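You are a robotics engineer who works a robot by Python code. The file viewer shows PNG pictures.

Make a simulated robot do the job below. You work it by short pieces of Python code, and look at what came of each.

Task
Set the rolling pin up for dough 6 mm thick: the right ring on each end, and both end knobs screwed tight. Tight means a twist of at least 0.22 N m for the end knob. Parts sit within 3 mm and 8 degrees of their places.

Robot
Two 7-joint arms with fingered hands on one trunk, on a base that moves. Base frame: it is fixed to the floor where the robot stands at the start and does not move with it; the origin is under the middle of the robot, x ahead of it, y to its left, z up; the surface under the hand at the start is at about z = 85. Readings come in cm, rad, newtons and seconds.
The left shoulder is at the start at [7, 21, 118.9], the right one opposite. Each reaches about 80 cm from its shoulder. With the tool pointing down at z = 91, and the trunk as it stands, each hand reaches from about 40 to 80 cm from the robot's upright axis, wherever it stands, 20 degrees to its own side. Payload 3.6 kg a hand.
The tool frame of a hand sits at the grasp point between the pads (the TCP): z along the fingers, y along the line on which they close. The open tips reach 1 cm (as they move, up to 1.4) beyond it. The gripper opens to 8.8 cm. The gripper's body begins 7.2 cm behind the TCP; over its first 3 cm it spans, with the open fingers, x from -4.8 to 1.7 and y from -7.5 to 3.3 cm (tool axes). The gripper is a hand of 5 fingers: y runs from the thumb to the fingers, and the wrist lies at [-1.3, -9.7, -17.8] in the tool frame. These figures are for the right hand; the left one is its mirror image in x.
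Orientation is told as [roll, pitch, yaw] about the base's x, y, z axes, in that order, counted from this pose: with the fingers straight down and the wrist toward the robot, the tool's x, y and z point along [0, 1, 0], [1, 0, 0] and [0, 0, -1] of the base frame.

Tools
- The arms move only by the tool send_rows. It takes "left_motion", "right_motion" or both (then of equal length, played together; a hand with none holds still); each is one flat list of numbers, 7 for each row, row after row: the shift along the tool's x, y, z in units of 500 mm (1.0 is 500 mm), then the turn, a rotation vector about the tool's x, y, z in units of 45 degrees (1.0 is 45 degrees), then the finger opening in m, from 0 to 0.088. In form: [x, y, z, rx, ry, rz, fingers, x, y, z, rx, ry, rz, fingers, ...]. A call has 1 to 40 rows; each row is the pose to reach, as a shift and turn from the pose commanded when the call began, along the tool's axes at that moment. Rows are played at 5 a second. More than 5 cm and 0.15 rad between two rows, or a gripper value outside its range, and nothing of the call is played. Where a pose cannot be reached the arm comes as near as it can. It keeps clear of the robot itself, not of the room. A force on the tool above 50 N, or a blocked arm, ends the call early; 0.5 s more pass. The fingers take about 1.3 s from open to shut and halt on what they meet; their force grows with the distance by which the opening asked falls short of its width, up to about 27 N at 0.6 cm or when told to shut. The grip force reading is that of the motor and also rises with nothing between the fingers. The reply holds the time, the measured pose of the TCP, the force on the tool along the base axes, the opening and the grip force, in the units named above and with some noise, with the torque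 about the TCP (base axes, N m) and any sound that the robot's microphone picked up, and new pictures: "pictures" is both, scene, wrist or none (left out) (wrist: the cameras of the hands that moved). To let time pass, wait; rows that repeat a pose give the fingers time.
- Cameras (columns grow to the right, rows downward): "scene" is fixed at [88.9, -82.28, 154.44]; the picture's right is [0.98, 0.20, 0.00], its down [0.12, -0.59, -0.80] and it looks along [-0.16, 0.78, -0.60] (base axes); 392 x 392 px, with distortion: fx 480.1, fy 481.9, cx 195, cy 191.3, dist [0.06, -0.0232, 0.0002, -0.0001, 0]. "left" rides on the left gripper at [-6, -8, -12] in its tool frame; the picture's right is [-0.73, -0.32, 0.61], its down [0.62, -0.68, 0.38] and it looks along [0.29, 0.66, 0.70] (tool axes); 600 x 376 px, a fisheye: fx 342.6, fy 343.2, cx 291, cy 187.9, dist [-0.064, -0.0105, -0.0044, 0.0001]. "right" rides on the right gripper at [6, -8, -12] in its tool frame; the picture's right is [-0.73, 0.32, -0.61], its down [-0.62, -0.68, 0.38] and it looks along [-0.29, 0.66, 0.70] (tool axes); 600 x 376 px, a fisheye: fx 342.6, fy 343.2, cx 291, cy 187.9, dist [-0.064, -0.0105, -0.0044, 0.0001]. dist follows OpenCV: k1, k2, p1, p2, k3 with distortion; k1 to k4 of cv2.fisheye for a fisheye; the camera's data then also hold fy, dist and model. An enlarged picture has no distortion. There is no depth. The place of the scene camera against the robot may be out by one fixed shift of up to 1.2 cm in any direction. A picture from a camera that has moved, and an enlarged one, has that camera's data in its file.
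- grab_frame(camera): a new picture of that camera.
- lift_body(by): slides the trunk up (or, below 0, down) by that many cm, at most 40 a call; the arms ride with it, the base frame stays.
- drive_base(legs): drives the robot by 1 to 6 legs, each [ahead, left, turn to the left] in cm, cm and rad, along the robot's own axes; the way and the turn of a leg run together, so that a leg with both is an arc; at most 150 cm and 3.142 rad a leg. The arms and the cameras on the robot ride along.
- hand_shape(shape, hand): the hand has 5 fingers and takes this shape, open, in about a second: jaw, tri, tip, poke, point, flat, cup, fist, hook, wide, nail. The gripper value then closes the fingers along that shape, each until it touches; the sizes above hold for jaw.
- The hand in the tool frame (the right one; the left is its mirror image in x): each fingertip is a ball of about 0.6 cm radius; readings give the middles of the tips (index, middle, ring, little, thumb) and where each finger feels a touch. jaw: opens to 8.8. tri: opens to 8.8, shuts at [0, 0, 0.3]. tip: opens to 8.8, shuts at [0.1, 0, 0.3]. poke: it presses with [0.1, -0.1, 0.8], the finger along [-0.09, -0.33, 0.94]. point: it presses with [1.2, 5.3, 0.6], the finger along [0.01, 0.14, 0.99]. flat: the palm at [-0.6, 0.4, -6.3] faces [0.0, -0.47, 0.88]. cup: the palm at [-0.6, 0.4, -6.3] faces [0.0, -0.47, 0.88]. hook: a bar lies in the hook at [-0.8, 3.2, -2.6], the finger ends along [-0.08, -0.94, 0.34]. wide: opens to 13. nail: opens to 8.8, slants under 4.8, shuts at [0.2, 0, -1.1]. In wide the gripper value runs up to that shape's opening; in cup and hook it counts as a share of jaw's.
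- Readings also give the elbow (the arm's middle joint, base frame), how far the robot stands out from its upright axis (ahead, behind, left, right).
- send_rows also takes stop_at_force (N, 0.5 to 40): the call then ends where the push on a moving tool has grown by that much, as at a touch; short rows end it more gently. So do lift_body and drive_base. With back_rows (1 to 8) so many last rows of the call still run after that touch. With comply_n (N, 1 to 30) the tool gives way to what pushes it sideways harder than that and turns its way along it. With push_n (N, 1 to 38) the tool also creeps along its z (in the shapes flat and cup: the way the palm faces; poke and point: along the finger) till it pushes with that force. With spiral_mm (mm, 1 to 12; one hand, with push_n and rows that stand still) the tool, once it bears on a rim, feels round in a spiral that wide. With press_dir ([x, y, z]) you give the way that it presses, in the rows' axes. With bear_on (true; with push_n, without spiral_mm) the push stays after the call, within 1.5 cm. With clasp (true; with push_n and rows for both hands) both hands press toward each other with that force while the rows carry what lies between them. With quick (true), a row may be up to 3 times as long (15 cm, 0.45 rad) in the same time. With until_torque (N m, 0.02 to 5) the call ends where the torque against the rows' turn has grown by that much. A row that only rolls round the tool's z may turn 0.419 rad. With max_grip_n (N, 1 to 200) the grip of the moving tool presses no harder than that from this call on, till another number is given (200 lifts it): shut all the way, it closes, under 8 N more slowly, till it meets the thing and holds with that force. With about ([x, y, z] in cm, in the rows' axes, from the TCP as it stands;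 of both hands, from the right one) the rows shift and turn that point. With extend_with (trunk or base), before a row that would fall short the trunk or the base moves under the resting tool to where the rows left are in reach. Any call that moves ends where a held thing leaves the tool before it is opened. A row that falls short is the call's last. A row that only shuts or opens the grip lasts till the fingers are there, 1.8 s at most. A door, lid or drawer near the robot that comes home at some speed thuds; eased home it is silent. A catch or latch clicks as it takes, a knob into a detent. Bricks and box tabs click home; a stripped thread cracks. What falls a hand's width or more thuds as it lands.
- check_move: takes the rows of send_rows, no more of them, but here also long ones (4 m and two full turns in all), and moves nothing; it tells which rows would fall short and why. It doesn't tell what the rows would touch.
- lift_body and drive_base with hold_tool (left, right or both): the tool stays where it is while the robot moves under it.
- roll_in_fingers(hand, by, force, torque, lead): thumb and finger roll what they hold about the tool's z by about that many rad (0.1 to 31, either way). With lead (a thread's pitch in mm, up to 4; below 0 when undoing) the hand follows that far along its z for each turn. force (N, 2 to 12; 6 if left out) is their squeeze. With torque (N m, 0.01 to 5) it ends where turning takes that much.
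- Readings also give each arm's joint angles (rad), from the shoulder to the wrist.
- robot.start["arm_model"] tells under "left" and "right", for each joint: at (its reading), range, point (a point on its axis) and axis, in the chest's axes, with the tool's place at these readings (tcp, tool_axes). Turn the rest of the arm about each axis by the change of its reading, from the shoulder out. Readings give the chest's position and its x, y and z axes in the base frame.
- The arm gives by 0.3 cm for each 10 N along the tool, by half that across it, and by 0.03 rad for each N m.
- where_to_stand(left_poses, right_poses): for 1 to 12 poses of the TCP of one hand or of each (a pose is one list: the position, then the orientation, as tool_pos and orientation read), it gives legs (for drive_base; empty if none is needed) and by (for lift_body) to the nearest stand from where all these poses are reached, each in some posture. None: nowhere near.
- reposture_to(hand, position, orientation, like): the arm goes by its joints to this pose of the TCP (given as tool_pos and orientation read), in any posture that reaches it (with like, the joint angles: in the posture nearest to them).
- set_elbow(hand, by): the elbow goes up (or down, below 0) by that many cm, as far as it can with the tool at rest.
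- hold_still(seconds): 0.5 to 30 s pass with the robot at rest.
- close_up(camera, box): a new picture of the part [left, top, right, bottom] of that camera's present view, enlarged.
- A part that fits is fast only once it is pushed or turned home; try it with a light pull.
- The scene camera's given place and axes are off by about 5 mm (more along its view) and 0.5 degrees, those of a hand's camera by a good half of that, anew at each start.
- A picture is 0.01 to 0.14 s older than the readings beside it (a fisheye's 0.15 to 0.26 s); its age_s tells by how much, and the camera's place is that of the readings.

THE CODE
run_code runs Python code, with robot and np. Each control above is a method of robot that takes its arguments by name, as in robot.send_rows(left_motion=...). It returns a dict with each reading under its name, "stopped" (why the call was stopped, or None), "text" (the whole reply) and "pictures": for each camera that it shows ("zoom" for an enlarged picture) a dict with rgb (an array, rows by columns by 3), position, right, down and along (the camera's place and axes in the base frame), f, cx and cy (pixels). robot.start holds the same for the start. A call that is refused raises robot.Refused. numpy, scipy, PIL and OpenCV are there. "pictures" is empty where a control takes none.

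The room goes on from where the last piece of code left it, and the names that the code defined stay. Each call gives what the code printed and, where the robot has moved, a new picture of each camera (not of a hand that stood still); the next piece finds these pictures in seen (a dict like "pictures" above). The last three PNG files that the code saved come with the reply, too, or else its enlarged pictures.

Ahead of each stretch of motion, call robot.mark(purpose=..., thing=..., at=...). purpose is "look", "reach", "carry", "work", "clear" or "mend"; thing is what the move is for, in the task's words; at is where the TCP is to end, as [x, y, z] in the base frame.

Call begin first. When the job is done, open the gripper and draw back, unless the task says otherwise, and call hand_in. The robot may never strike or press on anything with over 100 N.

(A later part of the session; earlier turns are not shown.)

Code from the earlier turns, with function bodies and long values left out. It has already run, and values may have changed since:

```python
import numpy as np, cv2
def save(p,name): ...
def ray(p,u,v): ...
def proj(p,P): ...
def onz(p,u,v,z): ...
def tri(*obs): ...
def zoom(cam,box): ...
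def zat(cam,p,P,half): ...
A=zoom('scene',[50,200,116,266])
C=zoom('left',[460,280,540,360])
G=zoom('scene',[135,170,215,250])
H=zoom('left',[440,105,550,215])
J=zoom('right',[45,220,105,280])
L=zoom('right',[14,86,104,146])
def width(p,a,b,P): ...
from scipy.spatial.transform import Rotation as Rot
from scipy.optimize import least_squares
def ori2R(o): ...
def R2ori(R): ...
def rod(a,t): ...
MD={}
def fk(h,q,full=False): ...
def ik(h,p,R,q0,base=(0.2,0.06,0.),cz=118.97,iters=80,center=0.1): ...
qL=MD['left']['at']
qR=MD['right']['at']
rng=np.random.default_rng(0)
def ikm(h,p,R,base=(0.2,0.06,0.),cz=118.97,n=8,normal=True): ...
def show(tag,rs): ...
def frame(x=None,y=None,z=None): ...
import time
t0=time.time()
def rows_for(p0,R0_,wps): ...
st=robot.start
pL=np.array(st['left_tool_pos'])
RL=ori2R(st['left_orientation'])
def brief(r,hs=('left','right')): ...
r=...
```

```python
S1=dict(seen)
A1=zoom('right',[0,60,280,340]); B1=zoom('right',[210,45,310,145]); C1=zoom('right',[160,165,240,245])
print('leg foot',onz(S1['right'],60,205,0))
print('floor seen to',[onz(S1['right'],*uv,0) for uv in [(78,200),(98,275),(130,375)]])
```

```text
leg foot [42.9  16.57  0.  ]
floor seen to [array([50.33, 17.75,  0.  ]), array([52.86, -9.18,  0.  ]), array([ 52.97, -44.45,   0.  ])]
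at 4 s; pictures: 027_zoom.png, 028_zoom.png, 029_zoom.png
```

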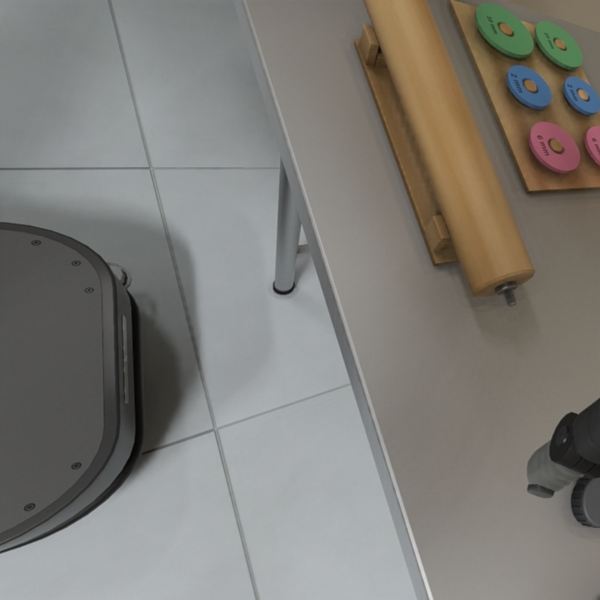

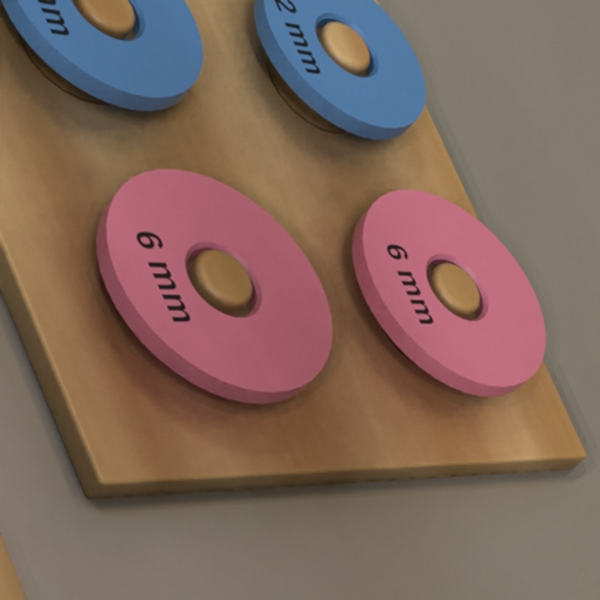

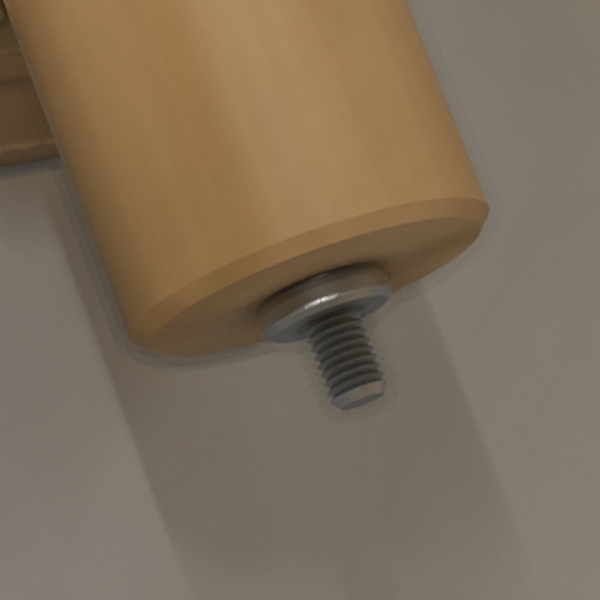

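```python
print('base outline',[onz(A1,*uv,25) for uv in [(0,223),(60,235),(110,268),(135,320),(138,430),(90,505),(0,550)]])
print('pink near',tri((B1,224,279),(H,334,340)),tri((B1,224,279),(G,98,149)),tri((B1,224,279),(L,270,313)))
print('pink far',tri((B1,455,290),(H,140,229)),tri((B1,455,290),(G,273,159)))
print('stud tip',tri((C1,359,402),(J,379,308)),tri((C1,359,402),(A,151,222)),'hub',tri((C1,328,318),(J,310,283)),tri((C1,328,318),(A,161,202)))
qRn=np.array(r['right_joint angles'])
def one(tag,h,P,R,q0,base,cz=119):
    s=ik(h,P,R,q0,base,cz,60); print(f'  {tag:14s}',s['q'],'err',s['err'],'m',s['marg'],'elb',s['elbow']); return s['q']
for base,W in (((6,-9,0.12),[60,-18]),((8,-12,0.12),[61,-19])):
    print(base)
    q=one('L1','left',[49.64,-2,87.5],ori2R([0,0,0.123]),qL,base)
    q=one('L2','left',W+[101.5],frame(x=[0,0,-1],z=[0.3,-1,0]),q,base)
    for yw in (0.4,0.7): one(f'ring far {yw}','right',[70.6,0,87.5],ori2R([0,0,yw]),qRn,base)
    for yw in (0.4,0.8,1.2): one(f'work {yw}','right',W+[118],ori2R([0,0,yw]),qRn,base)
    for yw in (0.,0.4,0.8): one(f'knob1 {yw}','right',[56.1,-34.5,86],ori2R([0,0,yw]),qRn,base)
    one('ring near','right',[62.7,-1,87.5],ori2R([0,0,0.75]),qRn,base)
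for base,W in (((27,-20,0.12),[80,-24]),):
    print(base)
    for yw in (0.,0.4,0.8): one(f'knob2 {yw}','right',[99.1,-29.3,86],ori2R([0,0,yw]),qRn,base)
    one('ring near','right',[62.7,-1,87.5],ori2R([0,0,0.9]),qRn,base)
    one('L3','left',W+[102],frame(x=[0,0,1],z=[1,-0.3,0]),[1,0.44,-1.35,1.7,0.43,-0.05,-0.95],base)
    one('work','right',W+[119],ori2R([0,0,0.8]),qRn,base)
```

```text
base outline [array([11.7 , 21.76, 25.  ]), array([16.87, 19.71, 25.  ]), array([21.59, 13.86, 25.  ]), array([23.95,  4.88, 25.  ]), array([ 23.92, -11.91,  25.  ]), array([ 19.62, -20.21,  25.  ]), array([ 12.97, -22.26,  25.  ])]
pink near (array([62.47, -1.17, 87.62]), [0.14, 0.14]) (array([62.88, -0.92, 87.44]), [0.08, 0.08]) (array([62.87, -1.  , 87.39]), [0.03, 0.03])
pink far (array([70.52, -0.18, 87.46]), [0.05, 0.05]) (array([70.88,  0.09, 87.32]), [0.11, 0.11])
stud tip (array([ 51.83, -18.32,  89.14]), [0.01, 0.01]) (array([ 51.56, -18.36,  89.81]), [0.14, 0.14]) hub (array([ 51.55, -17.19,  89.45]), [0.02, 0.02]) (array([ 51.46, -17.18,  89.7 ]), [0.07, 0.07])
(6, -9, 0.12)
  L1             [ 1.73  0.26 -2.22  2.06  0.75 -1.22  2.12] err 0.0 m 0.2 elb [ 39.36  21.91 122.26]
  L2             [ 0.46  0.11 -0.85  1.72 -0.03 -0.4   2.01] err 0.0 m 0.51 elb [25.34 15.86 92.42]
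  ring far 0.4   [ 1.29  0.17 -1.55  1.05  0.88 -0.91  0.81] err 0.0 m 0.5 elb [ 44.75 -27.84 110.56]
  ring far 0.7   [ 1.25  0.19 -1.46  1.    1.09 -0.82  0.31] err 0.0 m 0.59 elb [ 44.53 -28.58 109.77]
  work 0.4       [ 2.25  0.83 -1.9   1.85  1.62 -1.14  0.77] err 0.0 m 0.27 elb [ 35.81 -47.39 132.68]
  work 0.8       [ 2.11  0.88 -1.76  1.76  1.82 -1.11  0.22] err 0.0 m 0.31 elb [ 36.53 -48.42 129.87]
  work 1.2       [ 2.05  0.85 -1.71  1.61  2.1  -1.16 -0.34] err 0.0 m 0.25 elb [ 37.61 -47.67 128.95]
  knob1 0.0      [ 0.97  1.29 -1.42  2.08  0.58 -0.97  1.23] err 0.0 m 0.44 elb [ 27.94 -56.44 113.12]
  knob1 0.4      [ 0.91  1.35 -1.34  1.99  0.88 -0.68  0.63] err 0.0 m 0.52 elb [ 26.6  -57.15 113.69]
  knob1 0.8      [ 0.92  1.33 -1.31  1.86  1.46 -0.62 -0.23] err 0.0 m 0.66 elb [ 26.92 -57.   113.61]
  ring near      [ 1.26  0.39 -1.57  1.48  0.93 -0.88  0.63] err 0.0 m 0.54 elb [ 44.1  -34.61 110.06]
(8, -12, 0.12)
  L1             [ 1.73  0.37 -2.25  2.17  0.67 -1.25  2.13] err 0.0 m 0.17 elb [ 40.21  22.02 122.1 ]
  L2             [ 0.43  0.18 -0.83  1.8   0.01 -0.41  2.  ] err 0.0 m 0.58 elb [26.31 14.7  92.13]
  ring far 0.4   [ 1.3   0.12 -1.59  1.08  0.86 -0.94  0.9 ] err 0.0 m 0.47 elb [ 46.7  -29.15 110.8 ]
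  ring far 0.7   [ 1.26  0.15 -1.49  1.04  1.03 -0.84  0.43] err 0.0 m 0.55 elb [ 46.49 -30.2  109.8 ]
  work 0.4       [ 2.27  0.78 -1.91  1.88  1.62 -1.14  0.84] err 0.0 m 0.28 elb [ 38.16 -49.3  133.55]
  work 0.8       [ 2.12  0.84 -1.76  1.8   1.8  -1.09  0.3 ] err 0.0 m 0.32 elb [ 38.96 -50.6  130.42]
  work 1.2       [ 2.04  0.83 -1.7   1.65  2.07 -1.14 -0.27] err 0.0 m 0.27 elb [ 40.01 -50.04 129.18]
  knob1 0.0      [ 1.    1.26 -1.48  2.17  0.51 -1.06  1.33] err 0.0 m 0.35 elb [ 30.86 -58.9  112.67]
  knob1 0.4      [ 0.9   1.32 -1.36  2.1   0.75 -0.75  0.78] err 0.0 m 0.42 elb [ 28.99 -59.89 113.21]
  knob1 0.8      [ 0.91  1.33 -1.33  1.97  1.27 -0.62 -0.01] err 0.0 m 0.54 elb [ 28.97 -59.94 113.42]
  ring near      [ 1.28  0.32 -1.61  1.49  0.88 -0.9   0.74] err 0.0 m 0.51 elb [ 46.5  -35.57 110.32]
(27, -20, 0.12)
  knob2 0.0      [ 1.24  0.39 -1.46  0.92  0.86 -0.9   0.86] err 0.0 m 0.51 elb [ 65.08 -45.58 109.99]
  knob2 0.4      [ 1.21  0.42 -1.34  0.85  1.16 -0.77  0.2 ] err 0.0 m 0.64 elb [ 64.68 -46.48 109.34]
  knob2 0.8      [ 1.21  0.31 -1.2   0.54  1.56 -0.86 -0.65] err 0.0 m 0.51 elb [ 65.28 -43.45 109.58]
  ring near      [ 1.42  0.08 -1.89  1.88  0.67 -1.07  1.33] err 0.0 m 0.35 elb [ 66.22 -36.09 113.6 ]
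  L3             [ 0.74  0.44 -1.12  1.89  0.3  -0.27 -1.02] err 0.0 m 0.62 elb [50.17 14.72 98.6 ]
  work           [ 2.14  0.75 -1.76  1.75  1.81 -1.09  0.35] err 0.0 m 0.33 elb [ 58.99 -56.35 131.77]
at 4 s; pictures: none, as the robot has not moved
```

```python
from scipy.spatial.transform import Slerp
ST={}
def upd(r):
    for k,v in r.items():
        if k not in('pictures','text'): ST[k]=v
    return r
upd(r)
def pose(h): return np.array(ST[h+'_tool_pos'],float),ori2R(ST[h+'_orientation'])
def dense(h,wps,start=None,blend=True):
    """wps: (pos,R,grip); returns dense samples with rounded corners"""
    p0,Rr=start if start is not None else pose(h)
    g0=GR[h]
    Ps=[p0]+[np.array(w[0],float) for w in wps];Rs=[Rr]+[w[1] for w in wps];Gs=[g0]+[w[2] for w in wps]
    P=[];Q=[];Gg=[]
    for i in range(len(wps)):
        a=Rot.from_matrix(Rs[i].T@Rs[i+1]).as_rotvec()
        n=max(2,int(max(np.linalg.norm(Ps[i+1]-Ps[i])/0.1,np.linalg.norm(a)/0.003)))
        for s in np.arange(n)/n:
            P.append(Ps[i]+(Ps[i+1]-Ps[i])*s);Gg.append(Gs[i]+(Gs[i+1]-Gs[i])*s)
        Q.append((Rot.from_matrix(Rs[i])*Rot.from_rotvec(np.outer(np.arange(n)/n,a))).as_quat())
    P.append(Ps[-1]);Gg.append(Gs[-1]);Q.append(Rot.from_matrix(Rs[-1]).as_quat()[None])
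    P=np.array(P);Q=np.vstack(Q);Gg=np.array(Gg)
    for i in range(1,len(Q)):
        if Q[i]@Q[i-1]<0:Q[i]*=-1
    if blend and len(wps)>1:
        N=len(P);P2=P.copy();Q2=Q.copy()
        for i in range(N):
            k=min(25,i,N-1-i);P2[i]=P[i-k:i+k+1].mean(0);Q2[i]=Q[i-k:i+k+1].mean(0)
        P,Q=P2,Q2
    return p0,Rr,P,Rot.from_quat(Q),Gg
def nrows(d,v,w):
    _,_,P,Q,_=d
    c=np.maximum(np.linalg.norm(np.diff(P,axis=0),axis=1)/v,(Q[:-1].inv()*Q[1:]).magnitude()/w)
    return np.r_[0,np.cumsum(c+1e-9)]
def mkrows(d,n,v,w):
    p0,Rr,P,Q,Gg=d;c=nrows(d,v,w)
    sp=np.minimum(1,np.minimum(np.arange(1,n+1),np.arange(n,0,-1))/2.5);s=np.cumsum(sp)/sp.sum()*c[-1]
    idx=np.minimum(np.searchsorted(c,s-1e-9),len(P)-1);idx[-1]=len(P)-1
    return rows_for(p0,Rr,[(P[i],Q[int(i)].as_matrix(),float(np.clip(Gg[i],0,0.088))) for i in idx])
GR={'left':0.088,'right':0.088}
def plan(left=None,right=None,v=3.8,w=0.125,n=None,starts={}):
    D={h:dense(h,x,starts.get(h)) for h,x in(('left',left),('right',right)) if x}
    n=n or int(np.ceil(max(nrows(d,v,w)[-1] for d in D.values())+1.6))
    return {h+'_motion':mkrows(d,n,v,w) for h,d in D.items()}
def go(left=None,right=None,v=3.8,w=0.125,n=None,check=True,starts={},**kw):
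    m=plan(left,right,v,w,n,starts)
    if check:
        t=robot.check_move(**m)['text']
        if 'short' in t.split('\n')[0] and 'would fall short' in t or 'would fall short' in t: print(t); raise RuntimeError('short')
    r=upd(robot.send_rows(**m,**kw))
    if left:GR['left']=left[-1][2]
    if right:GR['right']=right[-1][2]
    brief(r,[h for h,x in(('left',left),('right',right)) if x]); return r
RING_F=np.array([70.72,-0.03,87.4]);RING_N=np.array([62.72,-1.03,87.45])
robot.mark(purpose='reach',thing='6 mm ring',at=[70.7,0,87.3])
r=upd(robot.drive_base(legs=[[5.6,-7.8,0.115]]));print(r['robot x, y, heading']);brief(r)
r=upd(robot.hand_shape(shape='tri',hand='right'));print(r['right_fingertips'],r['right_opening'])
Rring=ori2R([0,0,0.62])
r=go(right=[([69,-2,99],Rring,0.08),([70.7,0,93.5],Rring,0.078)])
print(r['right_fingertips'])
```

```text
[6.25, -7.08, 0.108]
t 5.9 stopped None
  left pos [57.95, 15.67, 116.7] ori [-0.001, 0.002, 0.117] F [-0.2, -0.2, 0.7] T [0.03, -0.06, 0.01] open 8.77 grip 0.0 
     q [2.011, 0.826, -1.635, 1.859, 1.374, -1.405, 1.054] elbow [28.75, 37.22, 129.14]
  right pos [55.44, -25.73, 103.96] ori [0.0, 0.0, 0.862] F [-0.2, 0.1, 0.1] T [0.03, 0.02, -0.01] open 8.77 grip 0.0 
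     q [1.415, 1.299, -1.307, 2.087, 1.564, -1.042, 0.042] elbow [29.62, -54.8, 118.27]
[[0.71, 4.92, 0.22], [-0.72, 5.0, 0.34], [-2.13, -0.57, -4.28], [-3.09, -0.82, -4.55], [-0.07, -4.92, 0.05]] 8.61
t 10.3 stopped None
  right pos [70.45, -0.06, 93.44] ori [0.004, 0.0, 0.625] F [-0.1, 0.1, 0.3] T [-0.01, 0.01, -0.03] open 7.76 grip 0.0 
     q [1.347, 0.298, -1.457, 1.215, 1.065, -0.949, 0.494] elbow [45.47, -30.2, 113.05]
[[0.7, 4.57, 0.36], [-0.69, 4.44, 0.3], [-2.07, -0.58, -4.54], [-3.06, -0.71, -5.24], [0.02, -4.55, 0.21]]
at 10 s; pictures: scene, right, left
```

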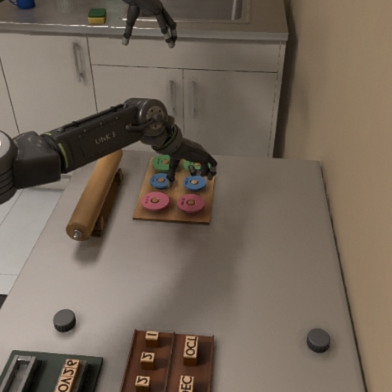

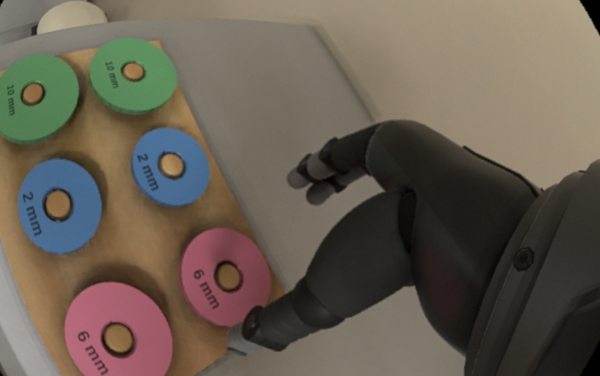

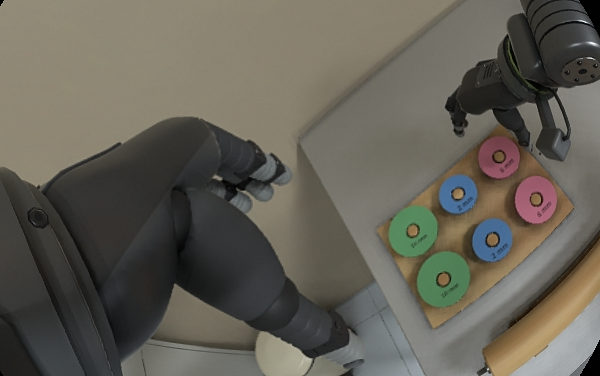

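```python
S2=dict(seen)
A2=zat('right',S2['right'],RING_F,62); B2=zat('left',S2['left'],(RING_F+RING_N)/2,58); C2=zat('right',S2['right'],RING_N,75)
def rays(p,uv):
    uv=np.array(uv,float); d=((uv[:,0:1]-p['cx'])/p['f'])*np.array(p['right'])+((uv[:,1:2]-p['cy'])/p.get('fy',p['f']))*np.array(p['down'])+np.array(p['along'])
    return np.array(p['position'],float),d/np.linalg.norm(d,axis=1)[:,None]
def pinkmask(p):
    a=cv2.GaussianBlur(p['rgb'],(0,0),1.0).astype(float)+1
    return ((a[...,0]/a[...,1]>1.3)&(a[...,2]/a[...,1]>0.98)&(a[...,0]>45)).astype(np.uint8)
def contour_near(p,mask,C):
    cs,hier=cv2.findContours(cv2.morphologyEx(mask,cv2.MORPH_CLOSE,np.ones((3,3))),cv2.RETR_EXTERNAL,cv2.CHAIN_APPROX_NONE)
    c0=proj(p,C)[0]; cs=[c[:,0,:] for c in cs if len(c)>150]
    c=min(cs,key=lambda c:np.linalg.norm(c.mean(0)-c0)).astype(float)
    hull=cv2.convexHull(c.astype(np.float32))
    dist=np.array([cv2.pointPolygonTest(hull,(float(x),float(y)),True) for x,y in c])
    c=c[dist<1.3]; Hh,Ww=mask.shape
    c=c[(c[:,0]>2)&(c[:,1]>2)&(c[:,0]<Ww-3)&(c[:,1]<Hh-3)]
    m=c.mean(0); return c+0.5*(c-m)/np.linalg.norm(c-m,axis=1)[:,None]
def sil(o,d,C,n,t):
    """distance from axis of ray's passage through slab from C (top) to C-t*n"""
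    a=o+d*(((C-o)@n)/(d@n))[:,None]-C; b=o+d*(((C-t*n-o)@n)/(d@n))[:,None]-(C-t*n)
    e=b-a; s=np.clip(-(a*e).sum(1)/((e*e).sum(1)+1e-12),0,1)
    return np.linalg.norm(a+e*s[:,None],axis=1)
def fit_ring_flat(ps,C0,R=None,t=None,z=None):
    obs=[rays(p,contour_near(p,pinkmask(p),C0)) for p in ps]
    def f(x):
        return np.concatenate([sil(o,d,np.array([x[0],x[1],z or x[2]]),np.array([0,0,1.]),t or x[4])-(R or x[3]) for o,d in obs])
    s=least_squares(f,list(C0)+[3.1,0.45],loss='soft_l1',f_scale=0.02)
    return s.x,round(float(np.std(f(s.x))),3)
print('far, right cam 2 views',fit_ring_flat([A2,B1],RING_F),fit_ring_flat([A2,B1,L],RING_F))
for nm,p in (('A2',A2),('B1',B1),('L',L),('H',H),('B2',B2),('G',G)):
    print(nm,'far fixed R',fit_ring_flat([p],RING_F,R=3.1,t=0.45),'fixed z',fit_ring_flat([p],RING_F,z=87.45))
for nm,p in (('C2',C2),('B1',B1),('L',L),('H',H),('B2',B2),('G',G)):
    print(nm,'near fixed R',fit_ring_flat([p],RING_N,R=3.1,t=0.45),'fixed z',fit_ring_flat([p],RING_N,z=87.45))
```

```text
far, right cam 2 views (array([70.85, -0.04, 87.45,  3.01,  0.64]), 0.039) (array([70.85, -0.04, 87.46,  3.02,  0.64]), 0.038)
A2 far fixed R (array([71.04, -0.07, 87.08,  3.1 ,  0.45]), 0.031) fixed z (array([70.84, -0.06, 86.08,  3.03,  0.47]), 0.029)
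B1 far fixed R (array([70.64, -0.14, 87.51,  3.1 ,  0.45]), 0.035) fixed z (array([70.78, -0.02, 87.95,  3.05,  0.58]), 0.019)
L far fixed R (array([70.98,  0.1 , 87.17,  3.1 ,  0.45]), 0.022) fixed z (array([70.82, -0.03, 87.21,  3.06,  0.53]), 0.018)
H far fixed R (array([70.69, -0.23, 87.12,  3.1 ,  0.45]), 0.013) fixed z (array([70.5 , -0.15, 85.76,  3.07,  0.46]), 0.013)
B2 far fixed R (array([70.89, -0.37, 86.99,  3.1 ,  0.45]), 0.015) fixed z (array([70.66, -0.27, 87.07,  3.07,  0.4 ]), 0.015)
G far fixed R (array([70.68,  1.07, 86.7 ,  3.1 ,  0.45]), 0.087) fixed z (array([70.87,  0.18, 88.39,  3.04,  0.51]), 0.085)
C2 near fixed R (array([63.  , -1.06, 87.19,  3.1 ,  0.45]), 0.008) fixed z (array([62.96, -1.05, 87.45,  3.06,  0.45]), 0.008)
B1 near fixed R (array([62.77, -1.04, 87.42,  3.1 ,  0.45]), 0.023) fixed z (array([62.78, -1.03, 87.7 ,  3.06,  0.54]), 0.014)
L near fixed R (array([62.92, -0.96, 87.3 ,  3.1 ,  0.45]), 0.018) fixed z (array([62.87, -1.02, 87.06,  3.07,  0.56]), 0.013)
H near fixed R (array([62.66, -1.23, 87.15,  3.1 ,  0.45]), 0.013) fixed z (array([62.53, -1.14, 87.79,  3.09,  0.38]), 0.012)
B2 near fixed R (array([62.82, -1.34, 87.12,  3.1 ,  0.45]), 0.015) fixed z (array([62.71, -1.25, 87.13,  3.09,  0.28]), 0.012)
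G near fixed R (array([62.58, -0.02, 86.83,  3.1 ,  0.45]), 0.098) fixed z (array([62.81, -0.75, 87.03,  3.05,  0.49]), 0.096)
at 10 s; pictures: 035_zoom.png, 036_zoom.png, 037_zoom.png
```

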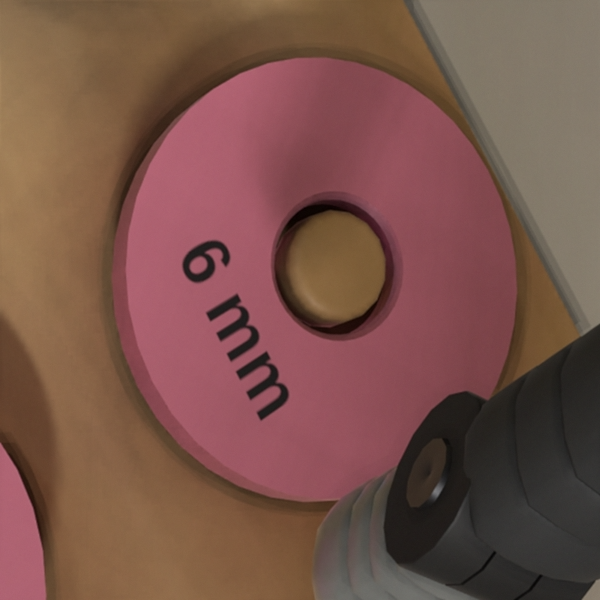

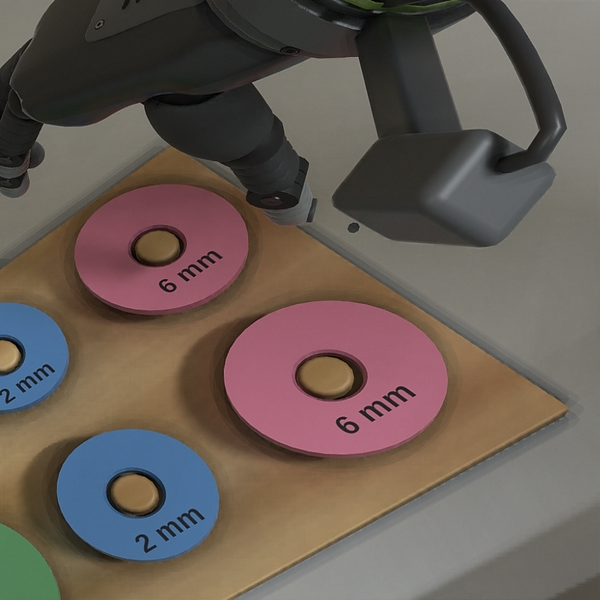

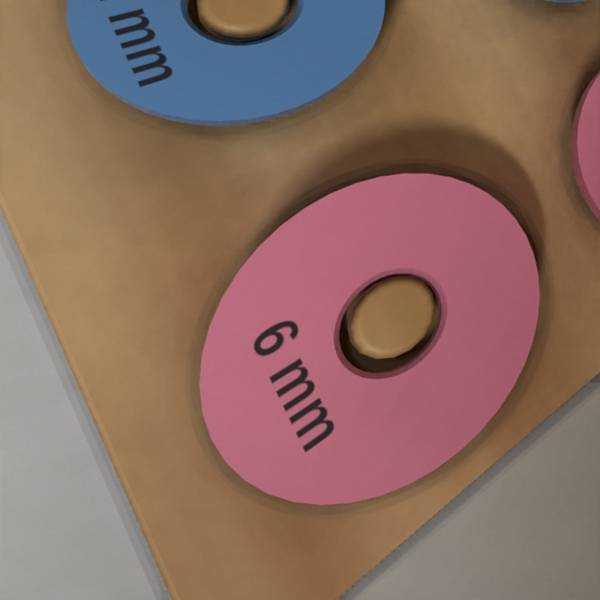

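```python
RING_F=np.array([70.8,-0.07,87.4]);RING_N=np.array([62.85,-1.05,87.42])
robot.mark(purpose='reach',thing='6 mm ring',at=[70.8,-0.07,87.3])
r=go(right=[([70.8,-0.07,87.3],Rring,0.074)],v=1.6)
def grip(h,g,n=1,**kw):
    r=upd(robot.send_rows(**{h+'_motion':[0,0,0,0,0,0,g]*n},**kw));GR[h]=g;brief(r,[h]);print('   tips',r[h+'_fingertips']);
    for l in r['text'].split('\n'):
        if 'touch' in l or 'sound' in l or 'heard' in l: print('  ',l)
    return r
r=grip('right',0.0,max_grip_n=8)
print(r['text'])
A3=zoom('right',[180,150,390,360])
```

```text
t 11.9 stopped None
  right pos [70.82, -0.04, 87.4] ori [-0.007, -0.001, 0.616] F [0.2, 1.0, 0.7] T [0.01, -0.01, -0.03] open 7.4 grip 0.0 
     q [1.246, 0.246, -1.477, 1.091, 0.995, -0.84, 0.473] elbow [44.77, -28.55, 109.79]
t 13.3 stopped None
  right pos [70.83, -0.04, 87.44] ori [-0.007, -0.001, 0.616] F [-0.4, -0.5, -0.3] T [-0.03, 0.03, 0.0] open 5.56 grip 7.2 
     q [1.246, 0.25, -1.478, 1.096, 0.993, -0.84, 0.476] elbow [44.68, -28.98, 110.07]
   tips [[0.76, 3.33, 0.35], [-0.66, 3.31, 0.3], [-2.05, -0.64, -4.85], [-3.05, -0.68, -5.38], [0.07, -3.52, 0.24]]
   right_touch: [[0.66, 2.98, 0.31], [-0.63, 2.86, 0.34], -, -, [0.02, -3.12, 0.23]]
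time_s: 13.3
left_tool_pos: [57.88, 15.83, 116.71]
left_orientation: [-0.001, 0.002, 0.117]
left_contact_force: [0.1, -0.2, 0.3]
left_mean force: [0.07, -0.13, -0.08]
left_wrist_torque: [-0.01, 0.01, -0.02]
left_opening: 8.77
left_grip_force: 0.1
left_shape: jaw
left_fingertips: [[-0.5, 4.89, 0.21], [0.86, 5.01, 0.3], [2.27, 4.99, 0.01], [3.66, 4.75, -1.52], [0.03, -5.08, 0.06]]
left_joint angles: [2.011, 0.829, -1.637, 1.866, 1.37, -1.405, 1.058]
left_elbow: [28.77, 37.44, 129.09]
right_tool_pos: [70.83, -0.04, 87.44]
right_orientation: [-0.007, -0.001, 0.616]
right_contact_force: [-0.4, -0.5, -0.3]
right_mean force: [-0.4, -0.32, -0.07]
right_wrist_torque: [-0.03, 0.03, 0.0]
right_opening: 5.56
right_grip_force: 7.2
right_shape: tri
right_fingertips: [[0.76, 3.33, 0.35], [-0.66, 3.31, 0.3], [-2.05, -0.64, -4.85], [-3.05, -0.68, -5.38], [0.07, -3.52, 0.24]]
right_touch: [[0.66, 2.98, 0.31], [-0.63, 2.86, 0.34], -, -, [0.02, -3.12, 0.23]]
right_joint angles: [1.246, 0.25, -1.478, 1.096, 0.993, -0.84, 0.476]
right_elbow: [44.68, -28.98, 110.07]
right joints allow a turn about the tool's z of: [1.396, -0.698]
trunk travel left (down, up): [-72.9, 21.1]
robot x, y, heading: [6.25, -7.08, 0.108]
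stands out: [71.2, 26.7, 48.3, 32.7]
chest position: [6.35, -7.14, 119.44]
chest axes: [[0.9933, 0.1154, -0.0031], [-0.1154, 0.9933, -0.0006], [0.003, 0.0009, 1.0]]
at 13 s; pictures: scene, right, 041_zoom.png
```

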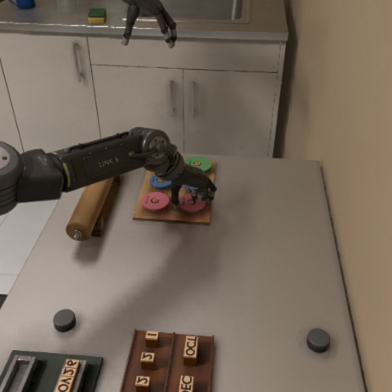

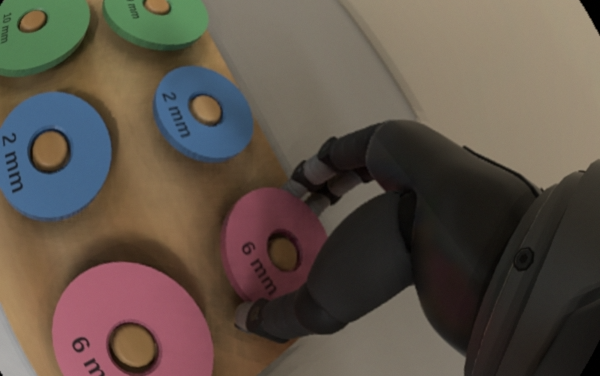

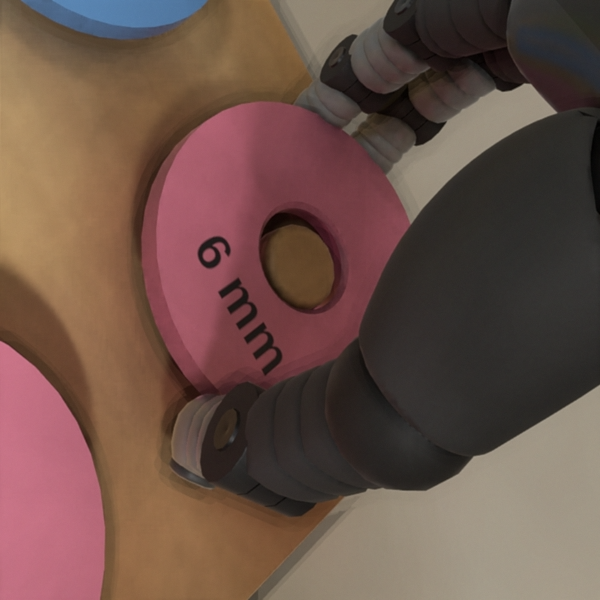

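```python
W1=np.array([60,-18.]); Rw=ori2R([0,0,0.75]); RL1=ori2R([0,0,0.123])
robot.mark(purpose='carry',thing='6 mm ring',at=[60,-18,124])
p,Rr=pose('right')
r=go(right=[(p+[0,0,2.5],Rr,0.0)],v=1.0)
print(r['right_touch'])
assert r['right_opening']>5
pl,Rl=pose('left')
r=go(right=[([69,-6,96],Rr,0.0),([63,-18,112],Rw,0.0),([60,-18,124],Rw,0.0)],
     left=[([52,10,111],RL1,0.088),([49.64,-2,98],RL1,0.088)])
print(r['right_touch'])
A4=zoom('right',[200,160,360,320]); B4=zoom('left',[240,60,560,376])
```

```text
t 14.7 stopped None
  right pos [71.13, -0.05, 89.92] ori [-0.007, -0.001, 0.616] F [0.3, -0.4, -0.8] T [-0.03, 0.04, 0.0] open 5.61 grip 7.8 
     q [1.297, 0.265, -1.485, 1.131, 1.03, -0.876, 0.485] elbow [44.91, -29.38, 111.4]
[[0.6, 2.9, 0.31], [-0.73, 2.87, 0.32], None, None, [-0.02, -3.1, 0.22]]
t 18.4 stopped None
  left pos [49.76, -2.05, 98.23] ori [0.003, 0.0, 0.124] F [-0.3, -0.6, 0.1] T [0.01, 0.02, 0.03] open 8.77 grip 0.0 
     q [2.004, 0.265, -2.091, 2.155, 1.056, -1.237, 2.04] elbow [37.86, 23.19, 130.67]
  right pos [59.98, -18.16, 124.12] ori [0.001, 0.005, 0.745] F [-0.4, 0.6, 0.1] T [0.04, 0.03, 0.02] open 5.58 grip 8.7 
     q [2.143, 0.871, -1.614, 1.677, 1.845, -1.29, 0.237] elbow [36.43, -46.87, 131.2]
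[[0.55, 2.9, 0.27], [-0.72, 2.89, 0.39], None, None, [-0.03, -3.1, 0.33]]
at 18 s; pictures: scene, right, left, 047_zoom.png, 048_zoom.png
```

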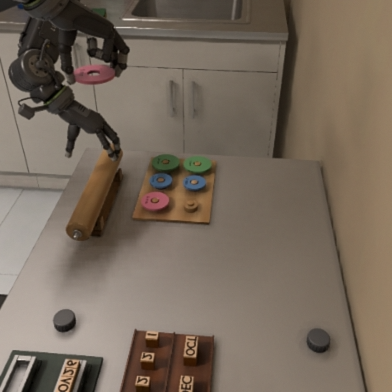

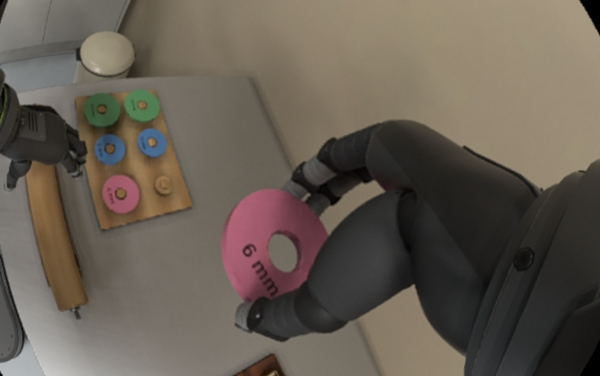

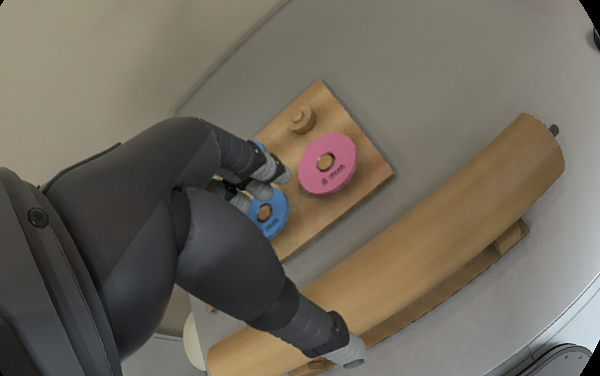

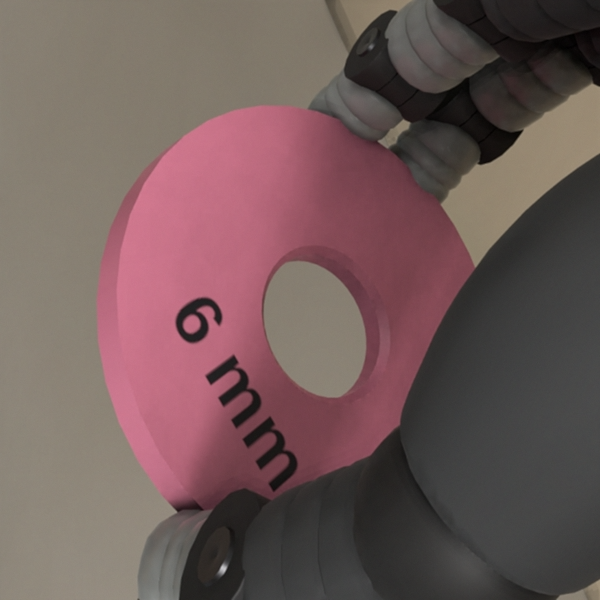

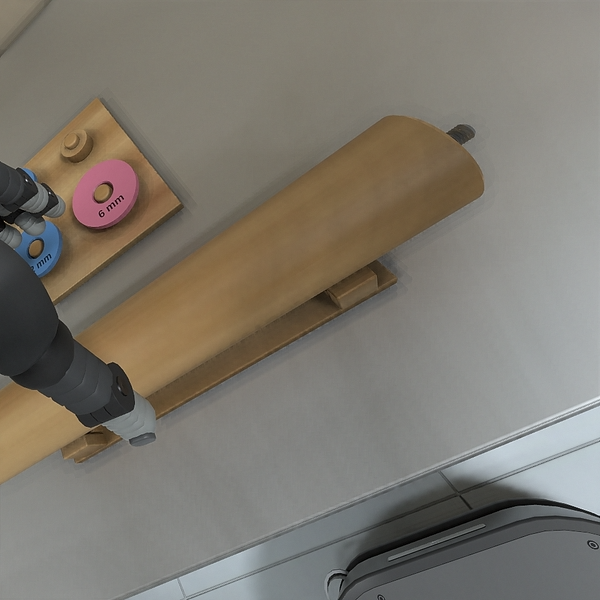

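```python
S3=dict(seen)
A5=zoom('scene',[35,80,135,180]); B5=zoom('right',[0,95,130,225])
def planefit(obs,r,x0):
    # obs: list of (pic,[uv...]) on the barrel's silhouette; axis through (x,-2,z) with yaw, pitch
    RR=[ray(p,*uv) for p,uvs in obs for uv in uvs]
    def f(x):
        c=np.array([x[0],-2,x[1]]);a=np.array([-np.sin(x[2]),np.cos(x[2]),0])
        return [abs((o-c)@np.cross(d,a))/np.linalg.norm(np.cross(d,a))-(r or x[3]) for o,d in RR]
    s=least_squares(f,x0);return s.x,np.array(f(s.x))
obsL=[(B4,[(380,120),(200,243),(90,322),(480,196),(300,309),(200,372),(30,470)]),(C,[(135,183),(370,2),(290,357),(598,160)])]
obsR=[(C1,[(487,202),(410,2),(130,337),(8,5)]),(J,[(367,141),(75,2),(168,393),(2,330)]),(A1,[(533,262),(428,2),(473,285),(366,2)])]
print(planefit(obsL,2.45,[49.6,90,0.12,2.45]));print(planefit(obsR,2.45,[49.6,90,0.12,2.45]));print(planefit(obsL+obsR,None,[49.6,90,0.12,2.45]))
```

```text
(array([49.37, 89.85,  0.11,  2.45]), array([-0.  ,  0.16,  0.11, -0.08,  0.14,  0.31,  0.24, -0.  ,  0.22,
       -0.1 , -0.05]))
(array([49.83, 89.66,  0.11,  2.45]), array([-0.06, -0.02,  0.08,  0.08,  0.02,  0.02, -0.  ,  0.06,  0.04,
       -0.03, -0.2 , -0.04]))
(array([49.51, 89.92,  0.12,  2.48]), array([-0.32, -0.07, -0.05,  0.19,  0.33,  0.44,  0.25, -0.03,  0.1 ,
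       -0.13, -0.01, -0.06, -0.01, -0.03, -0.06,  0.13,  0.16, -0.2 ,
       -0.16,  0.04,  0.11, -0.31, -0.31]))
at 18 s; pictures: 050_zoom.png, 051_zoom.png
```

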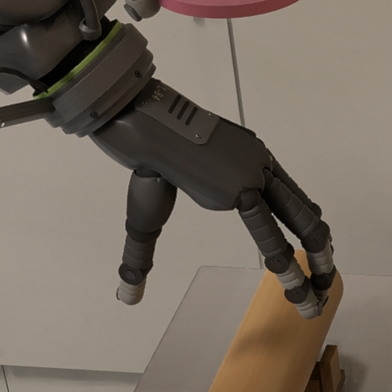

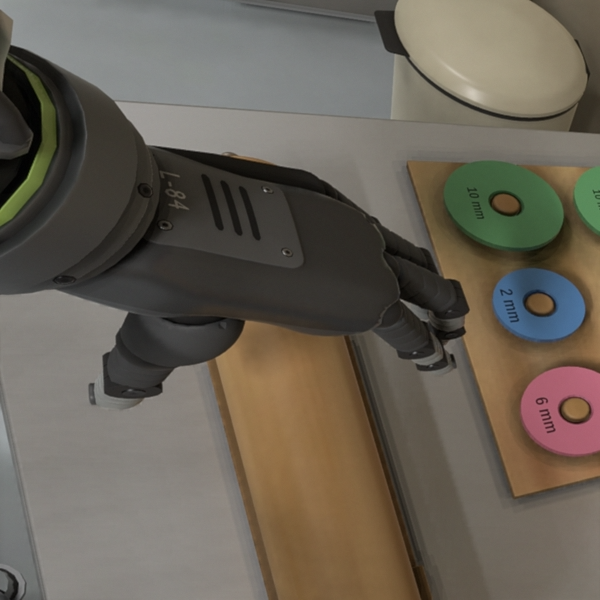

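```python
def totool(h,P):
    p,R=pose(h);return R.T@(np.array(P)-p)
def onplane(pic,uv,P0,n):
    o,d=ray(pic,*uv);return o+d*((np.array(P0)-o)@n)/(d@n)
p,R=pose('left')
for nm,uv,x in [('idx tip',(310,306),-0.5),('idx dip',(297,288),-0.5),('idx pip',(272,248),-0.5),('idx mcp',(245,198),-0.5),('palm',(215,210),-1),('palm2',(180,192),-1),('th tip',(129,294),0),('th ip',(133,270),0),('th mcp',(145,222),0),('th base',(150,180),0)]:
    print(nm,totool('left',onplane(A5,uv,p+R[:,0]*x,R[:,0])))
p,R=pose('right')
for nm,uv,x in [('idx tip',(325,105),0.7),('idx dip',(368,55),0.7)]:
    print(nm,totool('right',onplane(A4,uv,p+R[:,0]*x,R[:,0])))
for nm,uv,x in [('idx pip',(330,153),0.7),('idx mcp',(385,140),0.7),('th ip',(255,313),0),('th mcp',(310,305),0)]:
    print(nm,totool('right',onplane(S3['right'],uv,p+R[:,0]*x,R[:,0])))
A6=zoom('scene',[55,5,145,95])
```

```text
idx tip [-0.5   5.04 -0.15]
idx dip [-0.5   4.45 -1.27]
idx pip [-0.5   3.38 -3.72]
idx mcp [-0.5  2.3 -6.7]
palm [-1.    0.78 -6.21]
palm2 [-1.   -0.92 -7.2 ]
th tip [-0.   -5.06 -0.08]
th ip [ 0.   -4.59 -1.64]
th mcp [-0.   -3.45 -4.69]
th base [ 0.   -2.78 -7.25]
idx tip [0.7  3.94 0.94]
idx dip [0.7  4.68 0.23]
idx pip [ 0.7   4.75 -2.24]
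idx mcp [ 0.7   2.75 -6.1 ]
th ip [-0.   -3.32 -0.17]
th mcp [-0.   -3.42 -3.62]
at 18 s; pictures: 052_zoom.png
```

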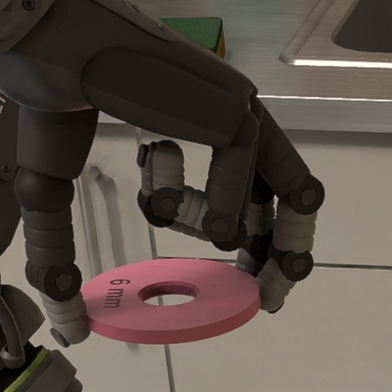

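```python
RL1=ori2R([0,0,0.12])
robot.mark(purpose='reach',thing='rolling pin',at=[49.6,-2,87.3])
r=go(left=[([49.6,-2,90],RL1,0.088)],v=2.5)
r=go(left=[([49.6,-2,87.3],RL1,0.088)],v=1.0,stop_at_force=6)
if not r['stopped']:
    r=grip('left',0.0)
    print(r['text'])
PIN_GRASP=pose('left')
A7=zoom('scene',[50,130,160,240])
```

```text
t 20.0 stopped None
  left pos [49.3, -1.87, 89.78] ori [-0.005, 0.001, 0.115] F [-0.1, 0.2, 0.4] T [0.0, 0.03, -0.01] open 8.77 grip 0.0 
     q [1.819, 0.208, -2.218, 2.1, 0.819, -1.215, 2.169] elbow [39.81, 22.13, 125.22]
t 21.5 stopped None
  left pos [49.75, -2.11, 87.52] ori [0.005, -0.001, 0.123] F [0.8, -0.7, 0.2] T [0.01, -0.01, -0.02] open 8.77 grip 0.0 
     q [1.756, 0.176, -2.238, 2.042, 0.775, -1.223, 2.183] elbow [40.61, 21.18, 123.22]
t 24.2 stopped None
  left pos [49.72, -2.2, 87.34] ori [0.005, -0.001, 0.123] F [0.8, 0.3, 0.6] T [0.0, -0.01, -0.04] open 3.02 grip 26.5 
     q [1.754, 0.178, -2.239, 2.04, 0.773, -1.22, 2.182] elbow [40.36, 21.14, 123.07]
   tips [[-0.51, 2.02, 0.24], [0.87, 1.64, 0.28], [2.27, 2.07, -0.04], [3.63, 3.59, -0.99], [-0.07, -2.14, 0.13]]
   left_touch: [[-0.64, 2.42, -1.6], [1.0, 1.47, -0.06], [2.3, 1.87, -0.38], [3.76, 2.5, -2.76], [0.01, -2.4, -1.78]]
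   right_touch: [[0.62, 2.89, 0.28], [-0.62, 2.9, 0.3], -, -, [0.04, -3.07, 0.32]]
time_s: 24.2
left_tool_pos: [49.72, -2.2, 87.34]
left_orientation: [0.005, -0.001, 0.123]
left_contact_force: [0.8, 0.3, 0.6]
left_mean force: [0.54, 0.1, -0.11]
left_wrist_torque: [0.0, -0.01, -0.04]
left_opening: 3.02
left_grip_force: 26.5
left_shape: jaw
left_fingertips: [[-0.51, 2.02, 0.24], [0.87, 1.64, 0.28], [2.27, 2.07, -0.04], [3.63, 3.59, -0.99], [-0.07, -2.14, 0.13]]
left_touch: [[-0.64, 2.42, -1.6], [1.0, 1.47, -0.06], [2.3, 1.87, -0.38], [3.76, 2.5, -2.76], [0.01, -2.4, -1.78]]
left_joint angles: [1.754, 0.178, -2.239, 2.04, 0.773, -1.22, 2.182]
left_elbow: [40.36, 21.14, 123.07]
right_tool_pos: [60.01, -18.17, 124.1]
right_orientation: [0.001, 0.005, 0.745]
right_contact_force: [0.3, 1.0, -0.6]
right_mean force: [0.29, -0.03, -0.13]
right_wrist_torque: [0.0, -0.01, 0.01]
right_opening: 5.58
right_grip_force: 8.4
right_shape: tri
right_fingertips: [[0.76, 3.33, 0.35], [-0.66, 3.31, 0.3], [-2.09, -0.52, -5.48], [-3.05, -0.52, -5.95], [0.02, -3.52, 0.31]]
right_touch: [[0.62, 2.89, 0.28], [-0.62, 2.9, 0.3], -, -, [0.04, -3.07, 0.32]]
right_joint angles: [2.143, 0.871, -1.614, 1.677, 1.845, -1.29, 0.237]
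right_elbow: [36.32, -46.81, 131.04]
left joints allow a turn about the tool's z of: [3.316, -1.745]
trunk travel left (down, up): [-72.9, 21.1]
robot x, y, heading: [6.25, -7.08, 0.108]
stands out: [58.0, 26.7, 31.2, 49.5]
chest position: [6.48, -7.35, 119.29]
chest axes: [[0.9933, 0.1154, -0.0034], [-0.1154, 0.9933, 0.0009], [0.0035, -0.0005, 1.0]]
at 24 s; pictures: scene, left, 058_zoom.png
```

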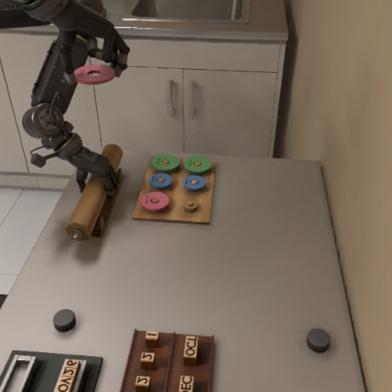

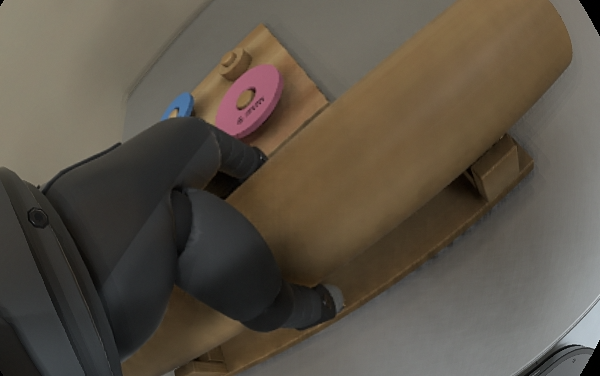

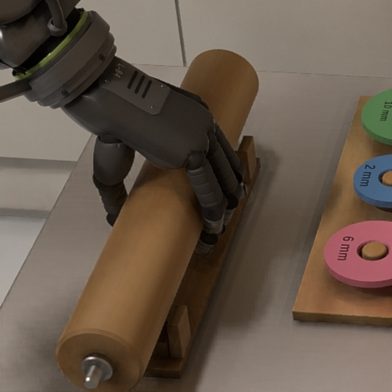

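```python
CMD={}
def pose_cmd(h): return CMD.get(h) or pose(h)
_plan=plan
def go(left=None,right=None,v=3.8,w=0.125,n=None,check=True,extra=0,**kw):
    starts={h:pose_cmd(h) for h in('left','right')}
    m=_plan(left,right,v,w,n,starts)
    for k in m: m[k]=m[k]+m[k][-7:]*extra
    if check:
        t=robot.check_move(**m)['text']
        if 'would fall short' in t: print(t); raise RuntimeError('short')
    r=upd(robot.send_rows(**m,**kw))
    for h,x in(('left',left),('right',right)):
        if x:
            GR[h]=x[-1][2]
            CMD[h]=None if (r['stopped'] or 'push_n' in kw or 'comply_n' in kw) else (np.array(x[-1][0],float),x[-1][1])
    brief(r,[h for h,x in(('left',left),('right',right)) if x]); return r
RL2=frame(x=[0,0,-1],z=[0.3,-1,0])
pg,Rg=PIN_GRASP
def slerp(Ra,Rb,s): return Ra@Rot.from_rotvec(Rot.from_matrix(Ra.T@Rb).as_rotvec()*s).as_matrix()
ax_t=np.array([0,0,-2.5])
cen=[([49.7,-2.2,96],0.0),([51,-4,102],0.25),([55,-10,105.5],0.6),([58.5,-16,104.5],0.9),([60,-18,103.5],1.0)]
wp=[(np.array(c)-slerp(Rg,RL2,s)@ax_t,slerp(Rg,RL2,s),0.0) for c,s in cen]
d=dense('left',wp)
for i in np.linspace(0,len(d[2])-1,14).astype(int):
    Ri=d[3][int(i)].as_matrix();c=d[2][i]+Ri@ax_t
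    print('c',c,'low',c+Ri[:,0]*16.6,'top',c-Ri[:,0]*16.6,'cam',d[2][i]+Ri@[-6,-8,-12])
m=_plan(left=wp);print(len(m['left_motion'])//7,robot.check_move(**m)['text'])
```

```text
c [49.72 -2.21 89.84] low [47.68 14.26 89.92] top [ 51.76 -18.69  89.76] cam [42.51 -9.2  99.3 ]
c [49.71 -2.22 94.34] low [47.67 14.26 94.38] top [ 51.75 -18.69  94.3 ] cam [ 42.5   -9.18 103.81]
c [49.99 -2.59 97.36] low [47.84 13.81 96.  ] top [ 52.13 -19.    98.72] cam [ 42.66  -8.8  107.26]
c [50.44 -3.21 99.44] low [48.18 12.85 95.86] top [ 52.7  -19.26 103.01] cam [ 42.88  -8.15 109.86]
c [ 50.9   -3.86 101.42] low [48.6  11.55 95.7 ] top [ 53.21 -19.27 107.15] cam [ 43.1   -7.49 112.21]
c [ 51.71  -5.04 102.67] low [49.43  9.44 94.9 ] top [ 54.   -19.53 110.45] cam [ 43.65  -7.32 113.63]
c [ 52.69  -6.49 103.56] low [50.49  6.82 93.88] top [ 54.89 -19.8  113.23] cam [ 44.34  -7.4  114.49]
c [ 53.67  -7.96 104.4 ] low [51.62  3.93 93.  ] top [ 55.72 -19.85 115.8 ] cam [ 45.02  -7.54 115.14]
c [ 54.65  -9.46 105.2 ] low [52.81  0.8  92.28] top [ 56.49 -19.72 118.12] cam [ 45.69  -7.74 115.55]
c [ 55.64 -11.06 105.33] low [54.07 -2.62 91.13] top [ 57.2  -19.51 119.54] cam [ 46.37  -8.12 115.12]
c [ 56.63 -12.75 105.06] low [55.38 -6.26 89.83] top [ 57.87 -19.23 120.29] cam [ 47.07  -8.66 114.12]
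c [ 57.63 -14.47 104.76] low [ 56.75 -10.06  88.79] top [ 58.5  -18.89 120.74] cam [ 47.77  -9.36 112.95]
c [ 58.7  -16.22 104.34] low [ 58.24 -13.96  87.9 ] top [ 59.16 -18.48 120.78] cam [ 48.57 -10.2  111.51]
c [ 60.  -18.  103.5] low [ 60.  -18.   86.9] top [ 60.  -18.  120.1] cam [ 49.61 -11.2  109.5 ]
16 every row is in reach
left fingertips at the last pose, as now bent (base frame): [[62.7, -20.1, 104.1], [62.3, -20.2, 102.7], [62.7, -19.8, 101.3], [63.9, -18.4, 100.0], [58.8, -21.2, 103.6]]
at 24 s; pictures: scene
```

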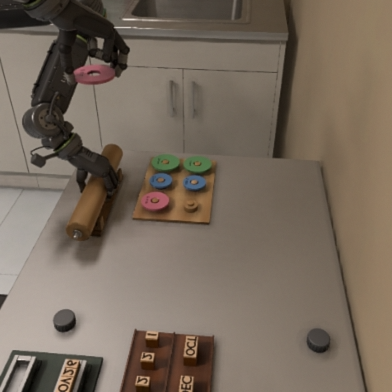

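```python
robot.mark(purpose='carry',thing='rolling pin',at=[float(v) for v in wp[-1][0]])
r=go(left=wp,v=2.2,w=0.085,extra=2)
print(r['left_touch'],r['left_mean force'] if 'left_mean force' in r else '')
S4={c:robot.grab_frame(camera=c)['pictures'][c] for c in('scene','right','left')}
A8=zoom('right',[160,190,330,360]); B8=zoom('scene',[60,55,150,145]); C8=zoom('scene',[60,90,250,280])
```

```text
t 29.8 stopped None
  left pos [60.75, -20.36, 103.54] ori [-1.571, 0.004, 0.29] F [0.4, 0.0, -4.3] T [-0.13, -0.02, 0.04] open 2.76 grip 27.7 
     q [0.745, 0.161, -1.164, 1.682, -0.391, -0.543, 2.663] elbow [31.99, 18.85, 97.27]
[[-0.68, 2.57, -1.8], [0.98, 1.53, -0.33], [2.29, 1.77, -0.47], [3.63, 2.57, -3.01], [0.08, -2.2, -1.8]] [0.25, 0.32, -4.08]
at 30 s; pictures: scene, left, 067_zoom.png, 068_zoom.png, 069_zoom.png
```

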